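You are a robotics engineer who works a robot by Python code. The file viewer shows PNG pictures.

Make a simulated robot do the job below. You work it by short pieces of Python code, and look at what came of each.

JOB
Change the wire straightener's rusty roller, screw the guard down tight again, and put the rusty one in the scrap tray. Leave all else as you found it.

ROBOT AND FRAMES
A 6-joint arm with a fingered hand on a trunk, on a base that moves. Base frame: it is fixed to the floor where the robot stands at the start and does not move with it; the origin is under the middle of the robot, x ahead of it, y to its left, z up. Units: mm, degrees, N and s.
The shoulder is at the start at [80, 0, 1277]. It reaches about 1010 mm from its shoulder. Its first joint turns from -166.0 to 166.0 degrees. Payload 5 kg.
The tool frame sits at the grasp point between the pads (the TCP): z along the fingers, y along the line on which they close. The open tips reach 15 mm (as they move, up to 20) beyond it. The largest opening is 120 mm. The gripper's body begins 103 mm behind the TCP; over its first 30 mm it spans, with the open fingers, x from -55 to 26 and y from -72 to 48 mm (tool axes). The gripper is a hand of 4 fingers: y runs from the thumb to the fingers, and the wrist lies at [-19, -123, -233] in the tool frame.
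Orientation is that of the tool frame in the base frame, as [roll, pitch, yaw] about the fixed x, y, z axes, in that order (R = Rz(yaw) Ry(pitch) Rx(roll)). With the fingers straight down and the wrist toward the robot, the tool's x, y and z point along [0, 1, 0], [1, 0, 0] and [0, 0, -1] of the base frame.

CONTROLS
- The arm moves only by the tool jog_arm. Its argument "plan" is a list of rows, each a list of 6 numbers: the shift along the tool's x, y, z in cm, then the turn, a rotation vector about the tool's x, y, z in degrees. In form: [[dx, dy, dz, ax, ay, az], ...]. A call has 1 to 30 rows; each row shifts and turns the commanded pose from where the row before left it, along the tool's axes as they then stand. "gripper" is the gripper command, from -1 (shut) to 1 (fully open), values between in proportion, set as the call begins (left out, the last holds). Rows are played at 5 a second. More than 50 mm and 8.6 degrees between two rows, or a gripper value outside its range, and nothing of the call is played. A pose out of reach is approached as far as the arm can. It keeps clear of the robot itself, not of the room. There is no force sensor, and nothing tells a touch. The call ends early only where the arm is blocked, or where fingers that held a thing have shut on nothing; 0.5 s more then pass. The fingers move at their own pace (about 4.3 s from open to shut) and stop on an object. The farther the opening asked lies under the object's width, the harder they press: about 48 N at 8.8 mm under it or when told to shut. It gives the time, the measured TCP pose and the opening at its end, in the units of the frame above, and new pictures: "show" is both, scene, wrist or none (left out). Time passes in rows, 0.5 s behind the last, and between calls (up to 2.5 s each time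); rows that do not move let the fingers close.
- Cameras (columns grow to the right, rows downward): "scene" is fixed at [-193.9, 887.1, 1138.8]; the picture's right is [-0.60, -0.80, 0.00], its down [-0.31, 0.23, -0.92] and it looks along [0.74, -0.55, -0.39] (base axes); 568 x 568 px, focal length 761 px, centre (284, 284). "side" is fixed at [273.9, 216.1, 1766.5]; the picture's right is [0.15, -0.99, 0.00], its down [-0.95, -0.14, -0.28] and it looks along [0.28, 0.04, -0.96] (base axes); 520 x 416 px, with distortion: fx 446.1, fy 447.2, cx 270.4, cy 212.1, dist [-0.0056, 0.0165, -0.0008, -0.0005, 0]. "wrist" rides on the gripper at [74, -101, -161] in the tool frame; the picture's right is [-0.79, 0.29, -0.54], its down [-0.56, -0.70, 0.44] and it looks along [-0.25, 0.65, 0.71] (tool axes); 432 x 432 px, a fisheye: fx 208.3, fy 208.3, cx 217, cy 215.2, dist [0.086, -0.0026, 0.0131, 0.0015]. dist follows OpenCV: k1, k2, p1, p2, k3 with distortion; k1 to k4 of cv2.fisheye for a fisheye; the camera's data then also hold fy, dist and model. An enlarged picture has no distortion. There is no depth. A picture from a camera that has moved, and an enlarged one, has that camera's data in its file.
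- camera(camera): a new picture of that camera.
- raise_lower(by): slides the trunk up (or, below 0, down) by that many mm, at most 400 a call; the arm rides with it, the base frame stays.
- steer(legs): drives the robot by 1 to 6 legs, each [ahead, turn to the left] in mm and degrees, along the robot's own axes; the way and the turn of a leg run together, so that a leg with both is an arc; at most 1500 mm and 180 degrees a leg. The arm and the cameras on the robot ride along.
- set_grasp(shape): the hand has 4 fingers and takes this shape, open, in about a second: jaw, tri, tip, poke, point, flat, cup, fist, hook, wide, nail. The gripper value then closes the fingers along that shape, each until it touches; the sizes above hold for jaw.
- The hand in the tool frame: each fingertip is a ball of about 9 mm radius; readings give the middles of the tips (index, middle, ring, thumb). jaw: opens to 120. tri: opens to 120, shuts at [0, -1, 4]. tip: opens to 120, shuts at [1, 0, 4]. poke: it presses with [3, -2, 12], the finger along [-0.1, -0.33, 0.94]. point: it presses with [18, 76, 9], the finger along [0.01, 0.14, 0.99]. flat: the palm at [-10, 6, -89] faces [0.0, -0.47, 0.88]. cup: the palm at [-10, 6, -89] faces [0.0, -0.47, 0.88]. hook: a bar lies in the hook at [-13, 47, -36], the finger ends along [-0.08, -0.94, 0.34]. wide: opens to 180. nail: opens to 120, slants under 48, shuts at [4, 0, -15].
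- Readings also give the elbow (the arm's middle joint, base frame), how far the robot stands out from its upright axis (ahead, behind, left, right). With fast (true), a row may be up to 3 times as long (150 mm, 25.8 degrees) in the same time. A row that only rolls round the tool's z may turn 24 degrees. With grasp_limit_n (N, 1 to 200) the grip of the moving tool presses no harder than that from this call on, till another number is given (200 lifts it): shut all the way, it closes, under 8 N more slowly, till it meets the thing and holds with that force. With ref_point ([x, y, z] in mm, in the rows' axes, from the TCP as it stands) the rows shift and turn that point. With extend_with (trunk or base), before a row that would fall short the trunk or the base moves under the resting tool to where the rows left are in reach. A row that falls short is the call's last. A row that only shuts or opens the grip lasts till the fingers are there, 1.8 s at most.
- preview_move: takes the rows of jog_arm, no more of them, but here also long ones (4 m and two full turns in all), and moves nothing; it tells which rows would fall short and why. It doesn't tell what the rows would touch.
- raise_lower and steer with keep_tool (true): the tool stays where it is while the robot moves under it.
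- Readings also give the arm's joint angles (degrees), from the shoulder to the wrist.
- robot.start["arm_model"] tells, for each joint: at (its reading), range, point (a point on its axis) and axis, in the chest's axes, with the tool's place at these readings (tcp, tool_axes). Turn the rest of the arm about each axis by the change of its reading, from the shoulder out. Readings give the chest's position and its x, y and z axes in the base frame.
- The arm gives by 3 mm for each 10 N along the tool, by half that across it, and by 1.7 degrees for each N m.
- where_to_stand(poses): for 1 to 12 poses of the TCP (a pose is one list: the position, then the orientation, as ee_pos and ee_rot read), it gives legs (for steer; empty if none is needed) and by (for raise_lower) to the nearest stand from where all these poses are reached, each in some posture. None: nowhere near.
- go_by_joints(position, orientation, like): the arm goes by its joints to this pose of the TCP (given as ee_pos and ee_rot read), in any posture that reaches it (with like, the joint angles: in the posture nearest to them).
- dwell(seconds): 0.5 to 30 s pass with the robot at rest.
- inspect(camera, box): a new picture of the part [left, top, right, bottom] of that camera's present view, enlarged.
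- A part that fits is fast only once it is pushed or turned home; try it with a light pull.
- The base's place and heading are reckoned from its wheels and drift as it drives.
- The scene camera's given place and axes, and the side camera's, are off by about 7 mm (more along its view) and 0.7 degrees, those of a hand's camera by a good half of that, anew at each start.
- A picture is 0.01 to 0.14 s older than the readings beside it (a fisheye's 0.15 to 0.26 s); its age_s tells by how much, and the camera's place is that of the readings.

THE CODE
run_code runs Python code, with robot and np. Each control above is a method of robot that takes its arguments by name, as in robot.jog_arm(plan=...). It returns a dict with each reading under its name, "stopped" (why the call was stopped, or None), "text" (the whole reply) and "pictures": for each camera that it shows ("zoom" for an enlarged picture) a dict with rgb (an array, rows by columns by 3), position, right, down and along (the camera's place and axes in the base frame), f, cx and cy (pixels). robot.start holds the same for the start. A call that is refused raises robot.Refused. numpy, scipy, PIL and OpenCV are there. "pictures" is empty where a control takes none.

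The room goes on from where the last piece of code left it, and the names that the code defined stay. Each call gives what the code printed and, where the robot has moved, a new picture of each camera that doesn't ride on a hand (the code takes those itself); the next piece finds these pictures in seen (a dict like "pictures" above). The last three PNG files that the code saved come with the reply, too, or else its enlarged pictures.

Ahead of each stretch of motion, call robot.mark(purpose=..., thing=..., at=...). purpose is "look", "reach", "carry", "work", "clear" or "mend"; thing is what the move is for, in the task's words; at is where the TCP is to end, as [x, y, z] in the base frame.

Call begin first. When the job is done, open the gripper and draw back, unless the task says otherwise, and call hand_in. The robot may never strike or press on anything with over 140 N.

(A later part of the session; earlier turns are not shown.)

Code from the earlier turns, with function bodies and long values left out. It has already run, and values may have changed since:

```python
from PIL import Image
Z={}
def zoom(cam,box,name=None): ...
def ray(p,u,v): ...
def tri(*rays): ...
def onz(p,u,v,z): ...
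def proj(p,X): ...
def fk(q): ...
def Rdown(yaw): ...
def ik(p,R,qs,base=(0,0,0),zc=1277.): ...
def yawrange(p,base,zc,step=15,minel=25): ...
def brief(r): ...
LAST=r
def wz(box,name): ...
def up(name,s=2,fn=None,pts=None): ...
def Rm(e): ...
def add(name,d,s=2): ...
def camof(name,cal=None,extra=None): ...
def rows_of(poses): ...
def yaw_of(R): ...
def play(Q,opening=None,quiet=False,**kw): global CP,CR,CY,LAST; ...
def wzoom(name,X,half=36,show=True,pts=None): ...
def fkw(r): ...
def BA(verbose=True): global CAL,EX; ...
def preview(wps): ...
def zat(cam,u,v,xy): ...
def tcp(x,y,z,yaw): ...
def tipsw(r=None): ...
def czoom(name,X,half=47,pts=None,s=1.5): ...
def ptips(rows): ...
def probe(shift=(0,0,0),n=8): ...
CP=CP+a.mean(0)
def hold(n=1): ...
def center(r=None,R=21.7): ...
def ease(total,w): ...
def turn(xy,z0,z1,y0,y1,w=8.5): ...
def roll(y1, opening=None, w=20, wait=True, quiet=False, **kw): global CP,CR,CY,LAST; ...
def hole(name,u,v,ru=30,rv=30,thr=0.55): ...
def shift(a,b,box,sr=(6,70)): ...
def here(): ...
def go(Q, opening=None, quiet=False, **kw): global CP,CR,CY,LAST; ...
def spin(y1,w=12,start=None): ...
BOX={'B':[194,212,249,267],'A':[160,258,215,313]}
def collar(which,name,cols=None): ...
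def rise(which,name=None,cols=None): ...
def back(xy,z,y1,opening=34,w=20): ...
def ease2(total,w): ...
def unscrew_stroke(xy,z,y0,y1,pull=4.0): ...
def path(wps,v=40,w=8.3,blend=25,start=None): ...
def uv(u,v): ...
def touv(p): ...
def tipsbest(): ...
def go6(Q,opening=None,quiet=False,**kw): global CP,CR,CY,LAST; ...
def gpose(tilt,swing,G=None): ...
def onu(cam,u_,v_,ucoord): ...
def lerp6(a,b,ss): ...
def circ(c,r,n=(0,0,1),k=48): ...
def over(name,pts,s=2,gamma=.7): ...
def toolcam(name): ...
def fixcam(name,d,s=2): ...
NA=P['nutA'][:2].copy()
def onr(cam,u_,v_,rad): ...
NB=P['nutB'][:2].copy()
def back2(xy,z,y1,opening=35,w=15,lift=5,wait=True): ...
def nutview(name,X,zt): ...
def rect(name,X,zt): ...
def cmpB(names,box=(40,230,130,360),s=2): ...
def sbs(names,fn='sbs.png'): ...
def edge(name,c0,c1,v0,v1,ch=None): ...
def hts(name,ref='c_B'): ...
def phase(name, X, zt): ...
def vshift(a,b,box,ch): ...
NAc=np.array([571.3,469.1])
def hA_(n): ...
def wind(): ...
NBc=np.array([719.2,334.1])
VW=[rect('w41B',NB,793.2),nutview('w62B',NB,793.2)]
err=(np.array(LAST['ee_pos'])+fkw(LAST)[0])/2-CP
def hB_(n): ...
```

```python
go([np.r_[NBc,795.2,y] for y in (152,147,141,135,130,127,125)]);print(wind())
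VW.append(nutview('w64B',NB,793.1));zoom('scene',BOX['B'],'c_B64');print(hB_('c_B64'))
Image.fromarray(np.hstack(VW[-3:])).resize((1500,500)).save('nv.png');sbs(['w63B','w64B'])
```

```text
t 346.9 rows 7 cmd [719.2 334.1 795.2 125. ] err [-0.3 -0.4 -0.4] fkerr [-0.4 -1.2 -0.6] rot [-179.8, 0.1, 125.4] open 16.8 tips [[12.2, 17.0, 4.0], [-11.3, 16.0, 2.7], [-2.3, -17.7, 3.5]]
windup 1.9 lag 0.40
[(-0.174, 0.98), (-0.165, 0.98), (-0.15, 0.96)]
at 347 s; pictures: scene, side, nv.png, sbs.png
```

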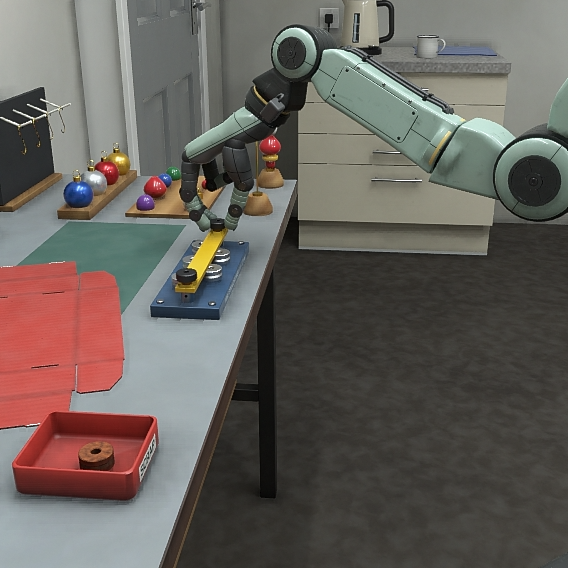

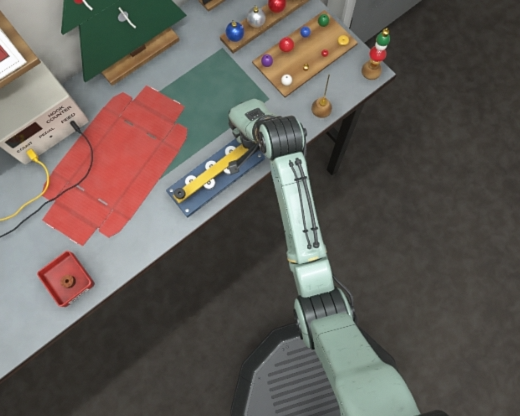

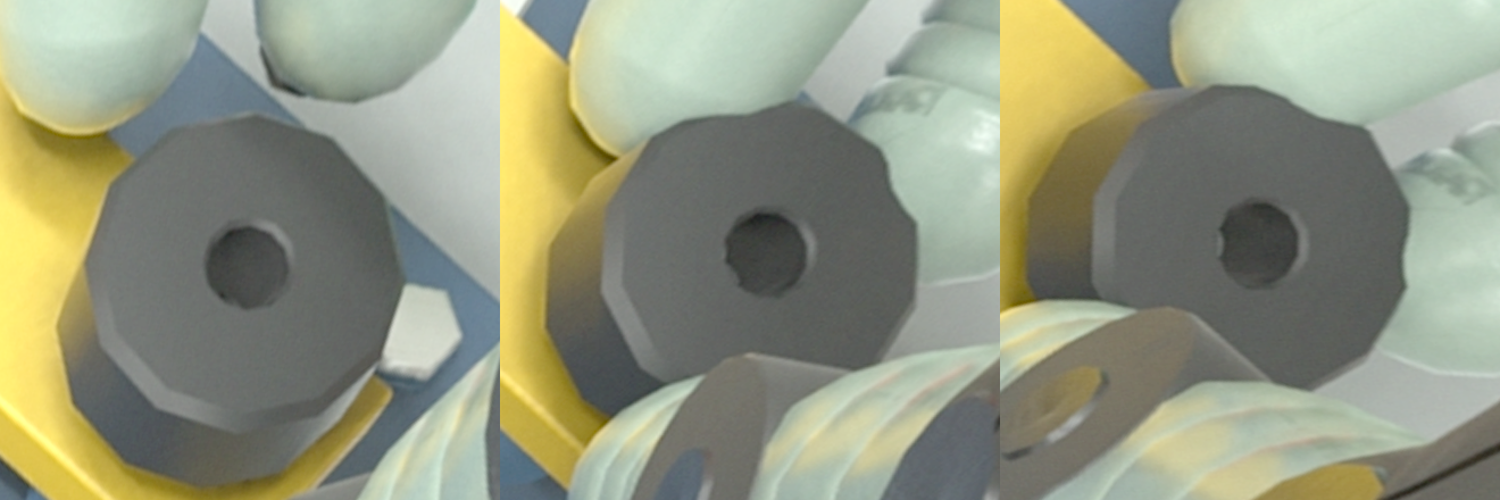

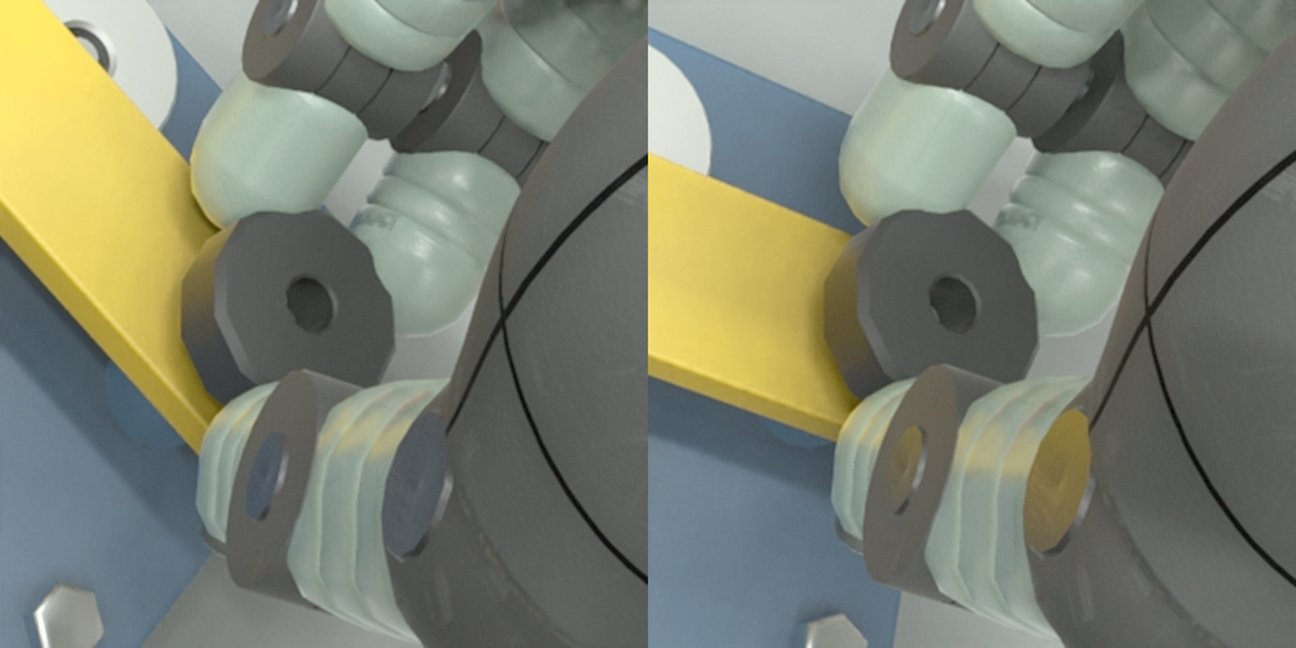

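```python
go([np.r_[NBc,795.2,y] for y in (122,118,114,110,107,104.5,103)]);print(wind())
VW.append(nutview('w65B',NB,793.1));zoom('scene',BOX['B'],'c_B65');print(hB_('c_B65'))
Image.fromarray(np.hstack(VW[-3:])).resize((1500,500)).save('nv.png');sbs(['w64B','w65B'])
```

```text
t 348.8 rows 7 cmd [719.2 334.1 795.2 103. ] err [ 2.9  4.2 -1.6] fkerr [ 3.1  4.7 -1. ] rot [179.8, -0.2, 103.3] open 15.9 tips [[9.9, 12.5, 2.8], [-12.2, 13.9, 2.4], [16.8, -0.5, -3.1]]
windup -29.1 lag 0.27
[(-0.203, 0.94), (-0.209, 0.89), (0.135, 0.39)]
at 349 s; pictures: scene, side, nv.png, sbs.png
```

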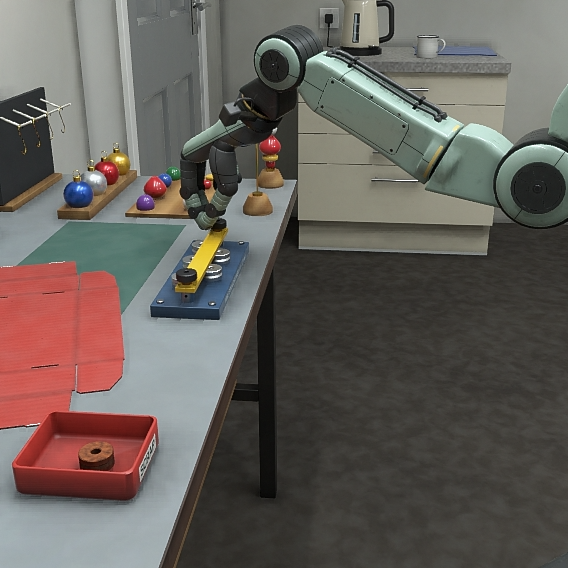

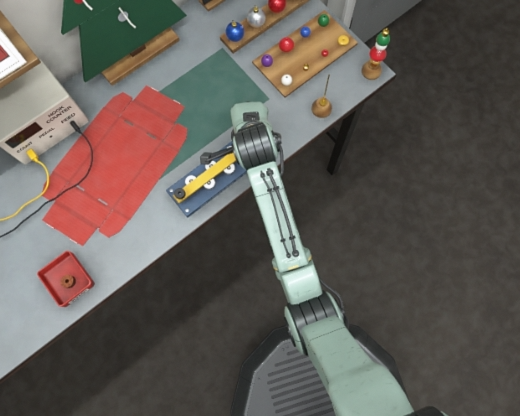

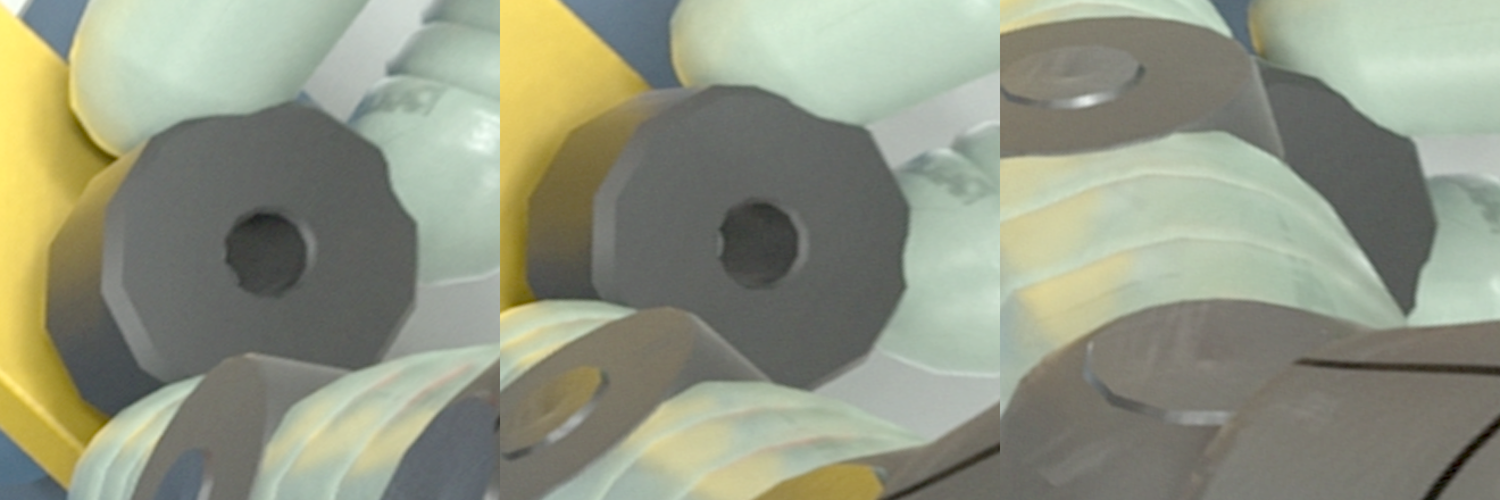

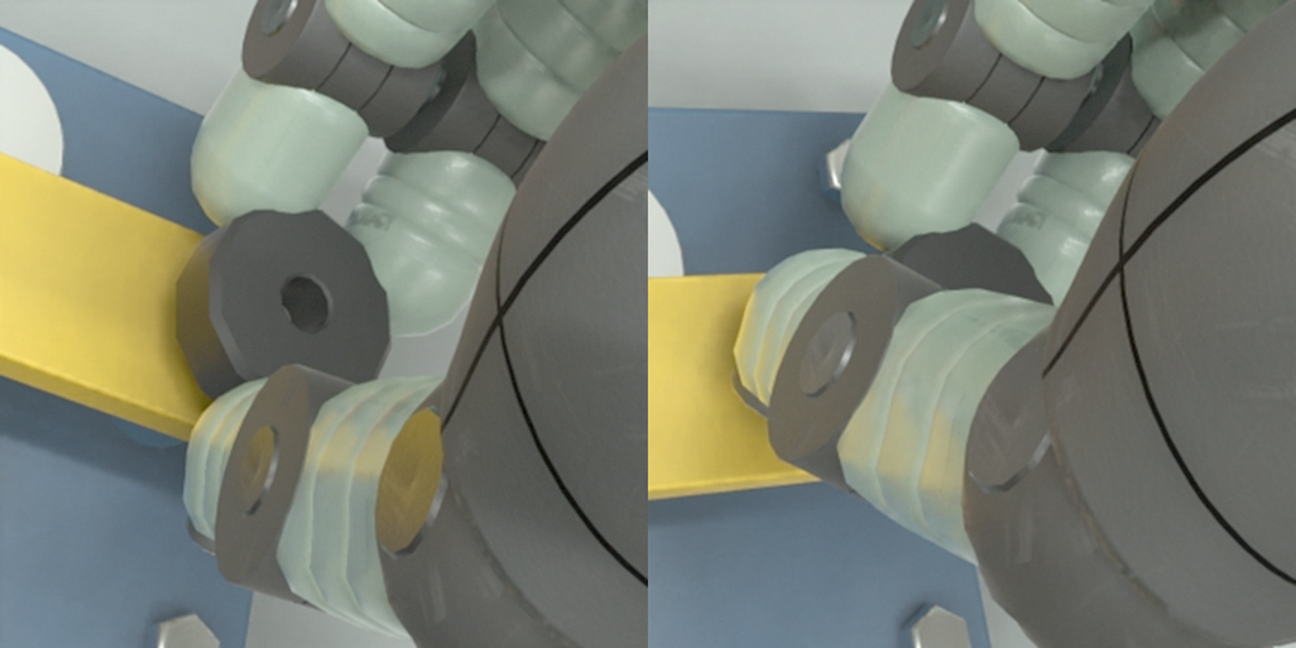

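```python
robot.mark(purpose="clear",thing="guard's right thumb nut",at=[*map(float,NBc),830.])
go([here()],opening=38)
VW.append(nutview('w66B',NB,793.1));zoom('scene',BOX['B'],'c_B66');print(hB_('c_B66'))
Image.fromarray(np.hstack(VW[-3:])).resize((1500,500)).save('nv.png');cmpB(['c_B','c_B65','c_B66'],s=2.2);sbs(['w66B'])
```

```text
t 349.9 rows 1 cmd [719.2 334.1 795.2 103. ] err [ 1.8 -0.3 -2. ] fkerr [ 1.4  0.7 -0.8] rot [-180.0, -0.1, 103.1] open 37.4 tips [[12.4, 28.6, 5.3], [-12.0, 28.1, 4.0], [-0.8, -30.4, 3.7]]
[(-0.05, 0.95), (-0.035, 0.99), (-0.029, 0.97)]
at 350 s; pictures: scene, side, nv.png, cmp.png, sbs.png
```

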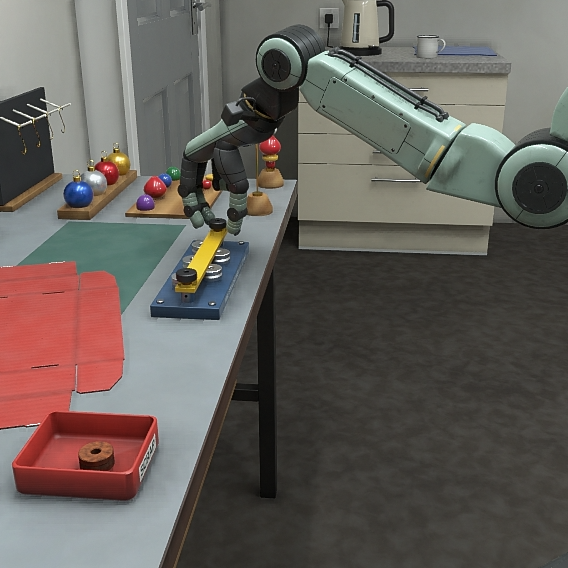

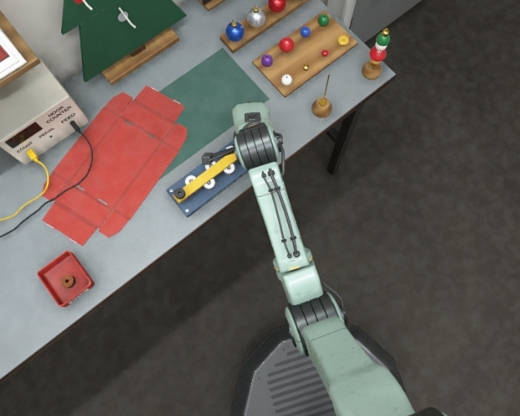

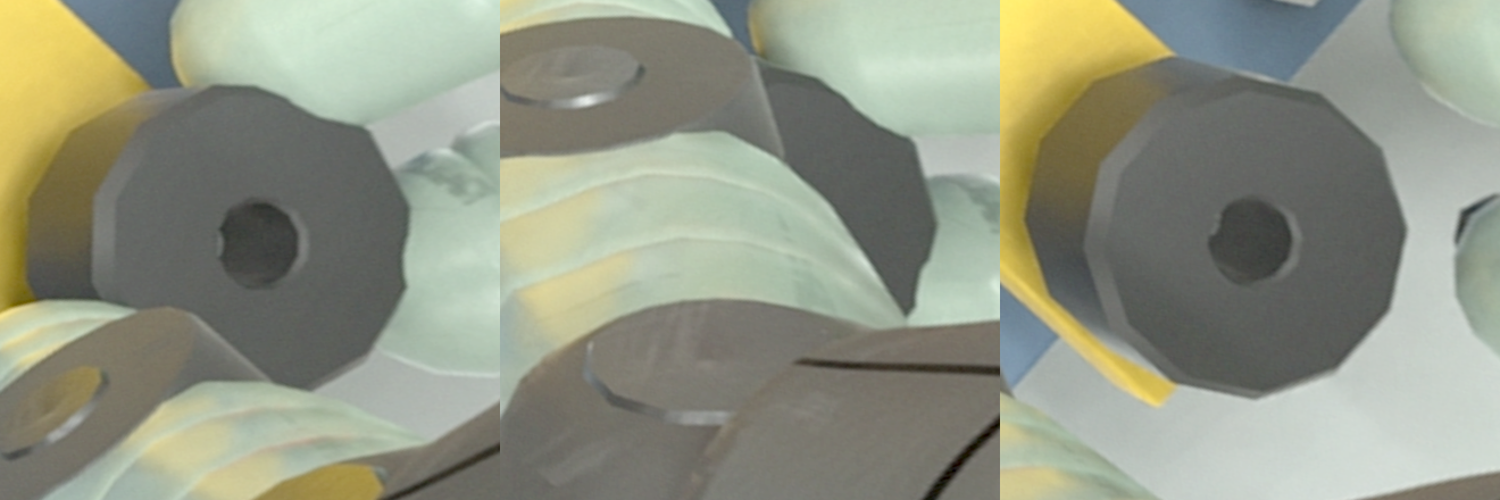

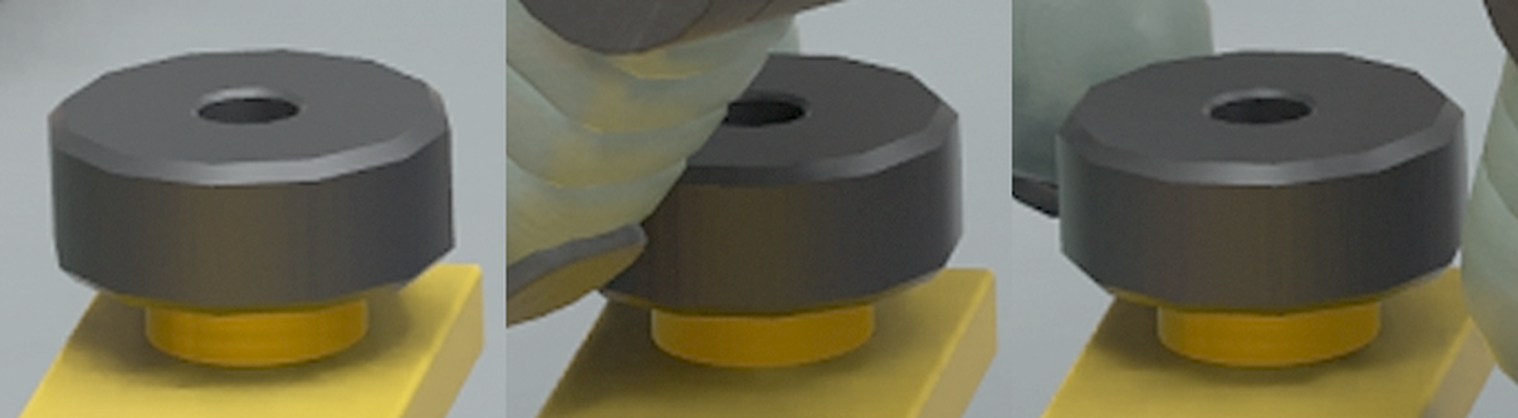

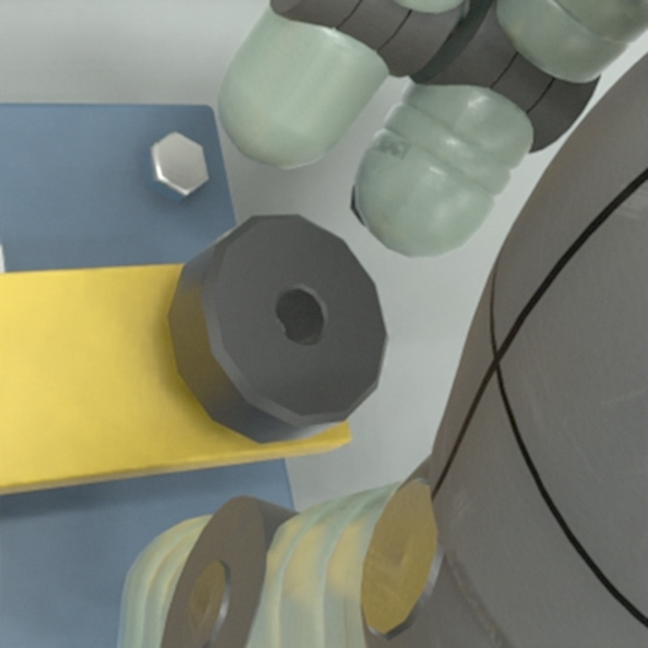

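```python
for i in range(4):
    a=zoom('scene',BOX['A'],'c_A67');b=zoom('scene',BOX['B'],'c_B67');print('A',a['age_s'],hA_('c_A67'),'B',b['age_s'],hB_('c_B67'))
cmpB(['c_A62','c_A67'],(85,400,125,425),s=2.2)
```

```text
A 0.066 [(-0.013, 0.96), (-0.033, 0.99), (-0.038, 0.99), (-0.266, 1.0)] B 0.066 [(-0.047, 0.95), (-0.038, 0.99), (-0.029, 0.97)]
A 0.066 [(-0.013, 0.96), (-0.035, 0.99), (-0.038, 0.99), (-0.268, 1.0)] B 0.066 [(-0.044, 0.94), (-0.032, 0.99), (-0.029, 0.97)]
A 0.066 [(-0.013, 0.96), (-0.035, 0.99), (-0.038, 0.99), (-0.268, 1.0)] B 0.066 [(-0.047, 0.95), (-0.035, 0.99), (-0.032, 0.97)]
A 0.066 [(-0.013, 0.96), (-0.038, 0.99), (-0.038, 0.99), (-0.268, 1.0)] B 0.066 [(-0.047, 0.95), (-0.035, 0.99), (-0.029, 0.97)]
at 350 s; pictures: cmp.png
```

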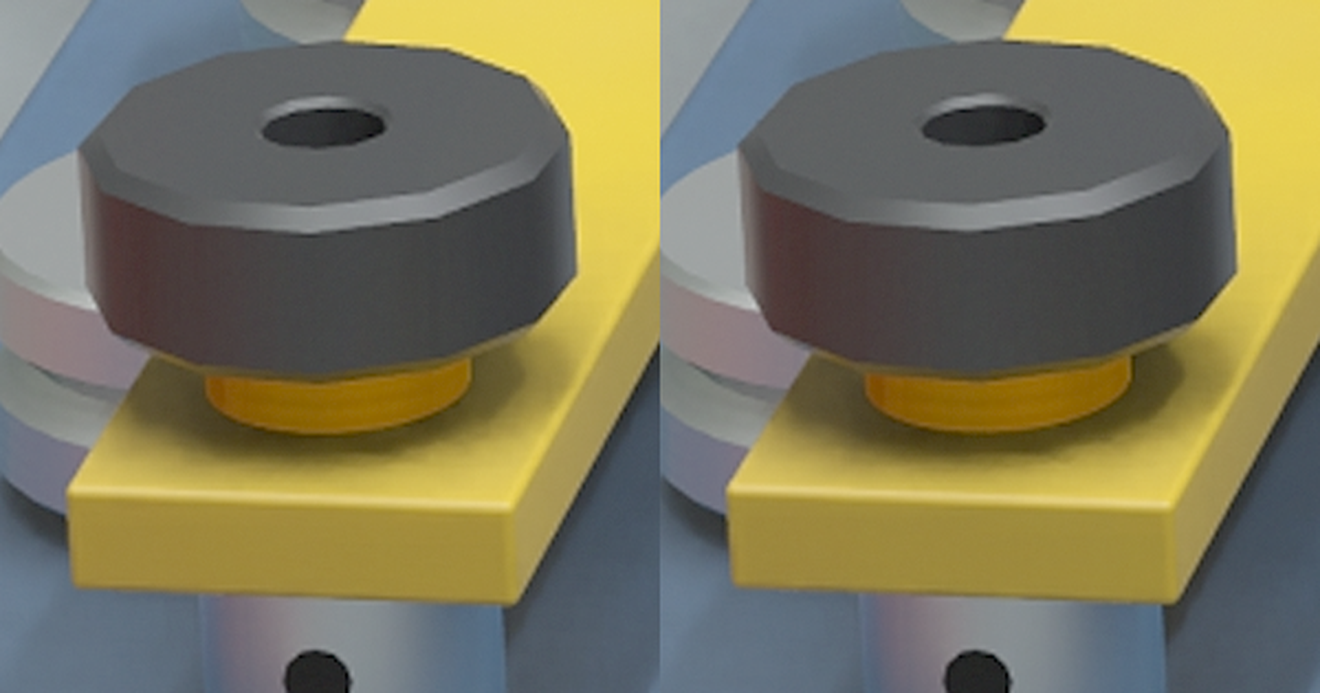

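```python
END=np.array([640,200,930.])
robot.mark(purpose="clear",thing="wire straightener",at=[*map(float,END)])
go(path([[*NBc,880,104],[*END,110]],v=25,blend=35),opening=120,grasp_limit_n=200)
if LAST['opening']<112: go([here()],opening=120)
zoom("side",[160,120,272,225],'s_end');zoom("scene",[140,205,265,330],'c_end')
zoom('scene',BOX['A'],'c_A68');zoom('scene',BOX['B'],'c_B68');print(hA_('c_A68'),hB_('c_B68'))
Image.fromarray(np.hstack([Z['s_all']['rgb'],Z['s_end']['rgb']])).save('e1.png')
Image.fromarray(np.hstack([Z['c_all']['rgb'],Z['c_end']['rgb']])).save('e2.png')
a=np.hstack([Z[n]['rgb'][85:300,145:405] for n in('c_A62','c_A68')]+[Z[n]['rgb'][25:240,130:360] for n in('c_B66','c_B68')]).astype(float)
im=Image.fromarray((255*(a/255)**.6).astype(np.uint8));im.resize((int(im.width*1.5),int(im.height*1.5)),Image.LANCZOS).save('e3.png')
```

```text
t 353.1 rows 14 cmd [640. 200. 930. 110.] err [ 2.2  0.1 -3.3] fkerr [ 1.7 -0.3 -1.4] rot [179.8, -0.2, 110.1] open 114.8 tips [[11.5, 69.0, 4.0], [-10.8, 69.1, 4.9], [-0.5, -70.1, 1.3]]
[(-0.01, 0.96), (-0.035, 0.99), (-0.038, 0.99), (-0.266, 1.0)] [(-0.044, 0.95), (-0.035, 0.99), (-0.032, 0.99)]
at 353 s; pictures: scene, side, e1.png, e2.png, e3.png
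```

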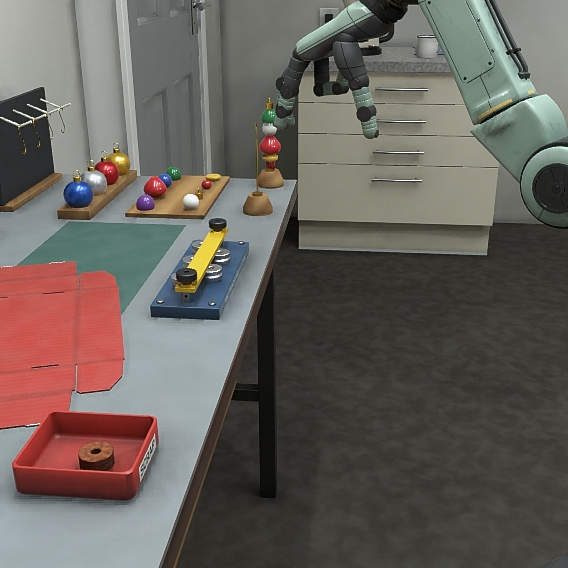

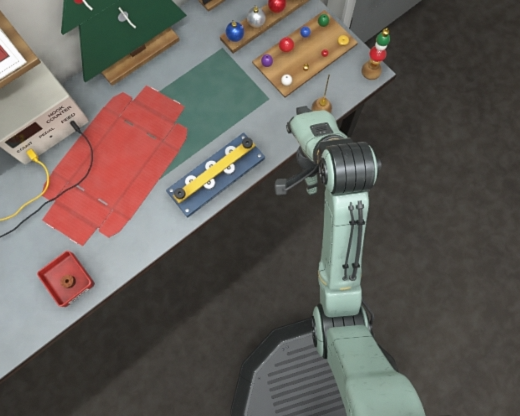

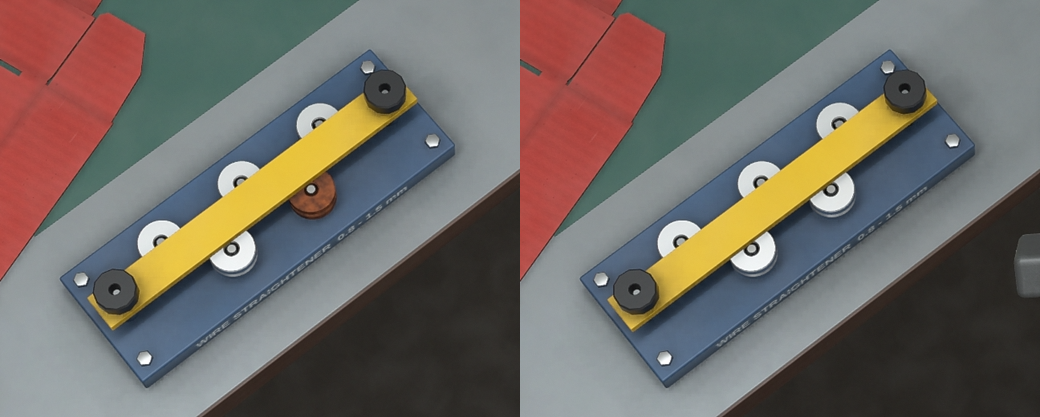

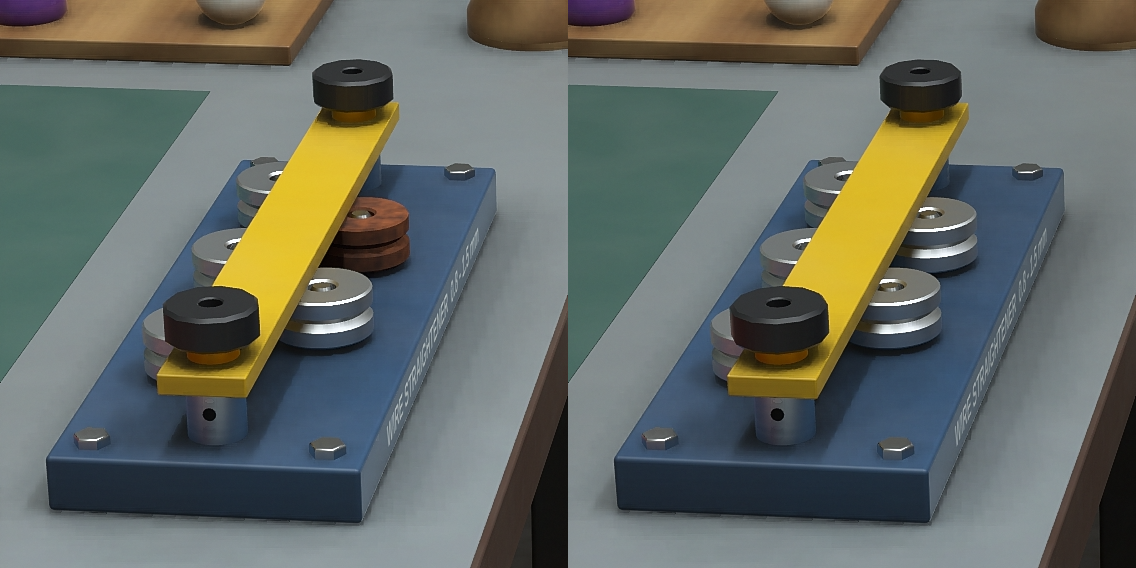

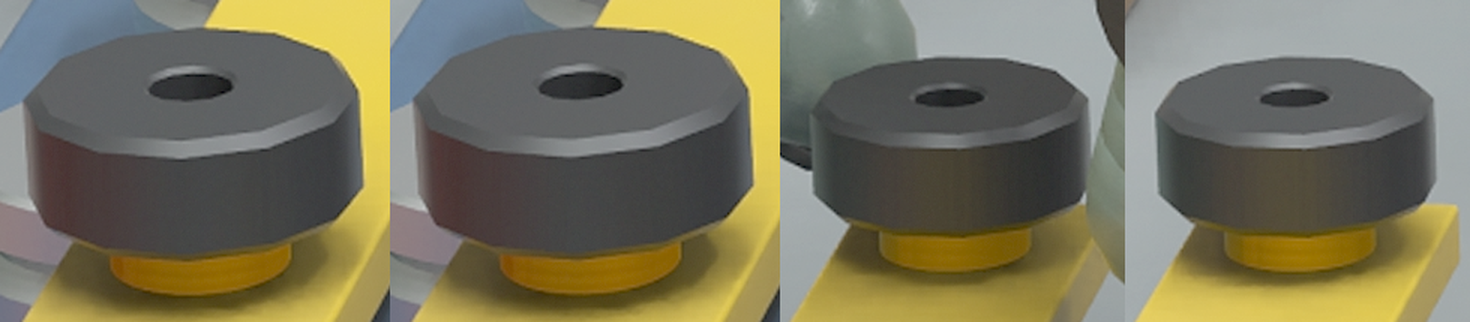

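Request:
hand_in()

```text
Handed in.
```

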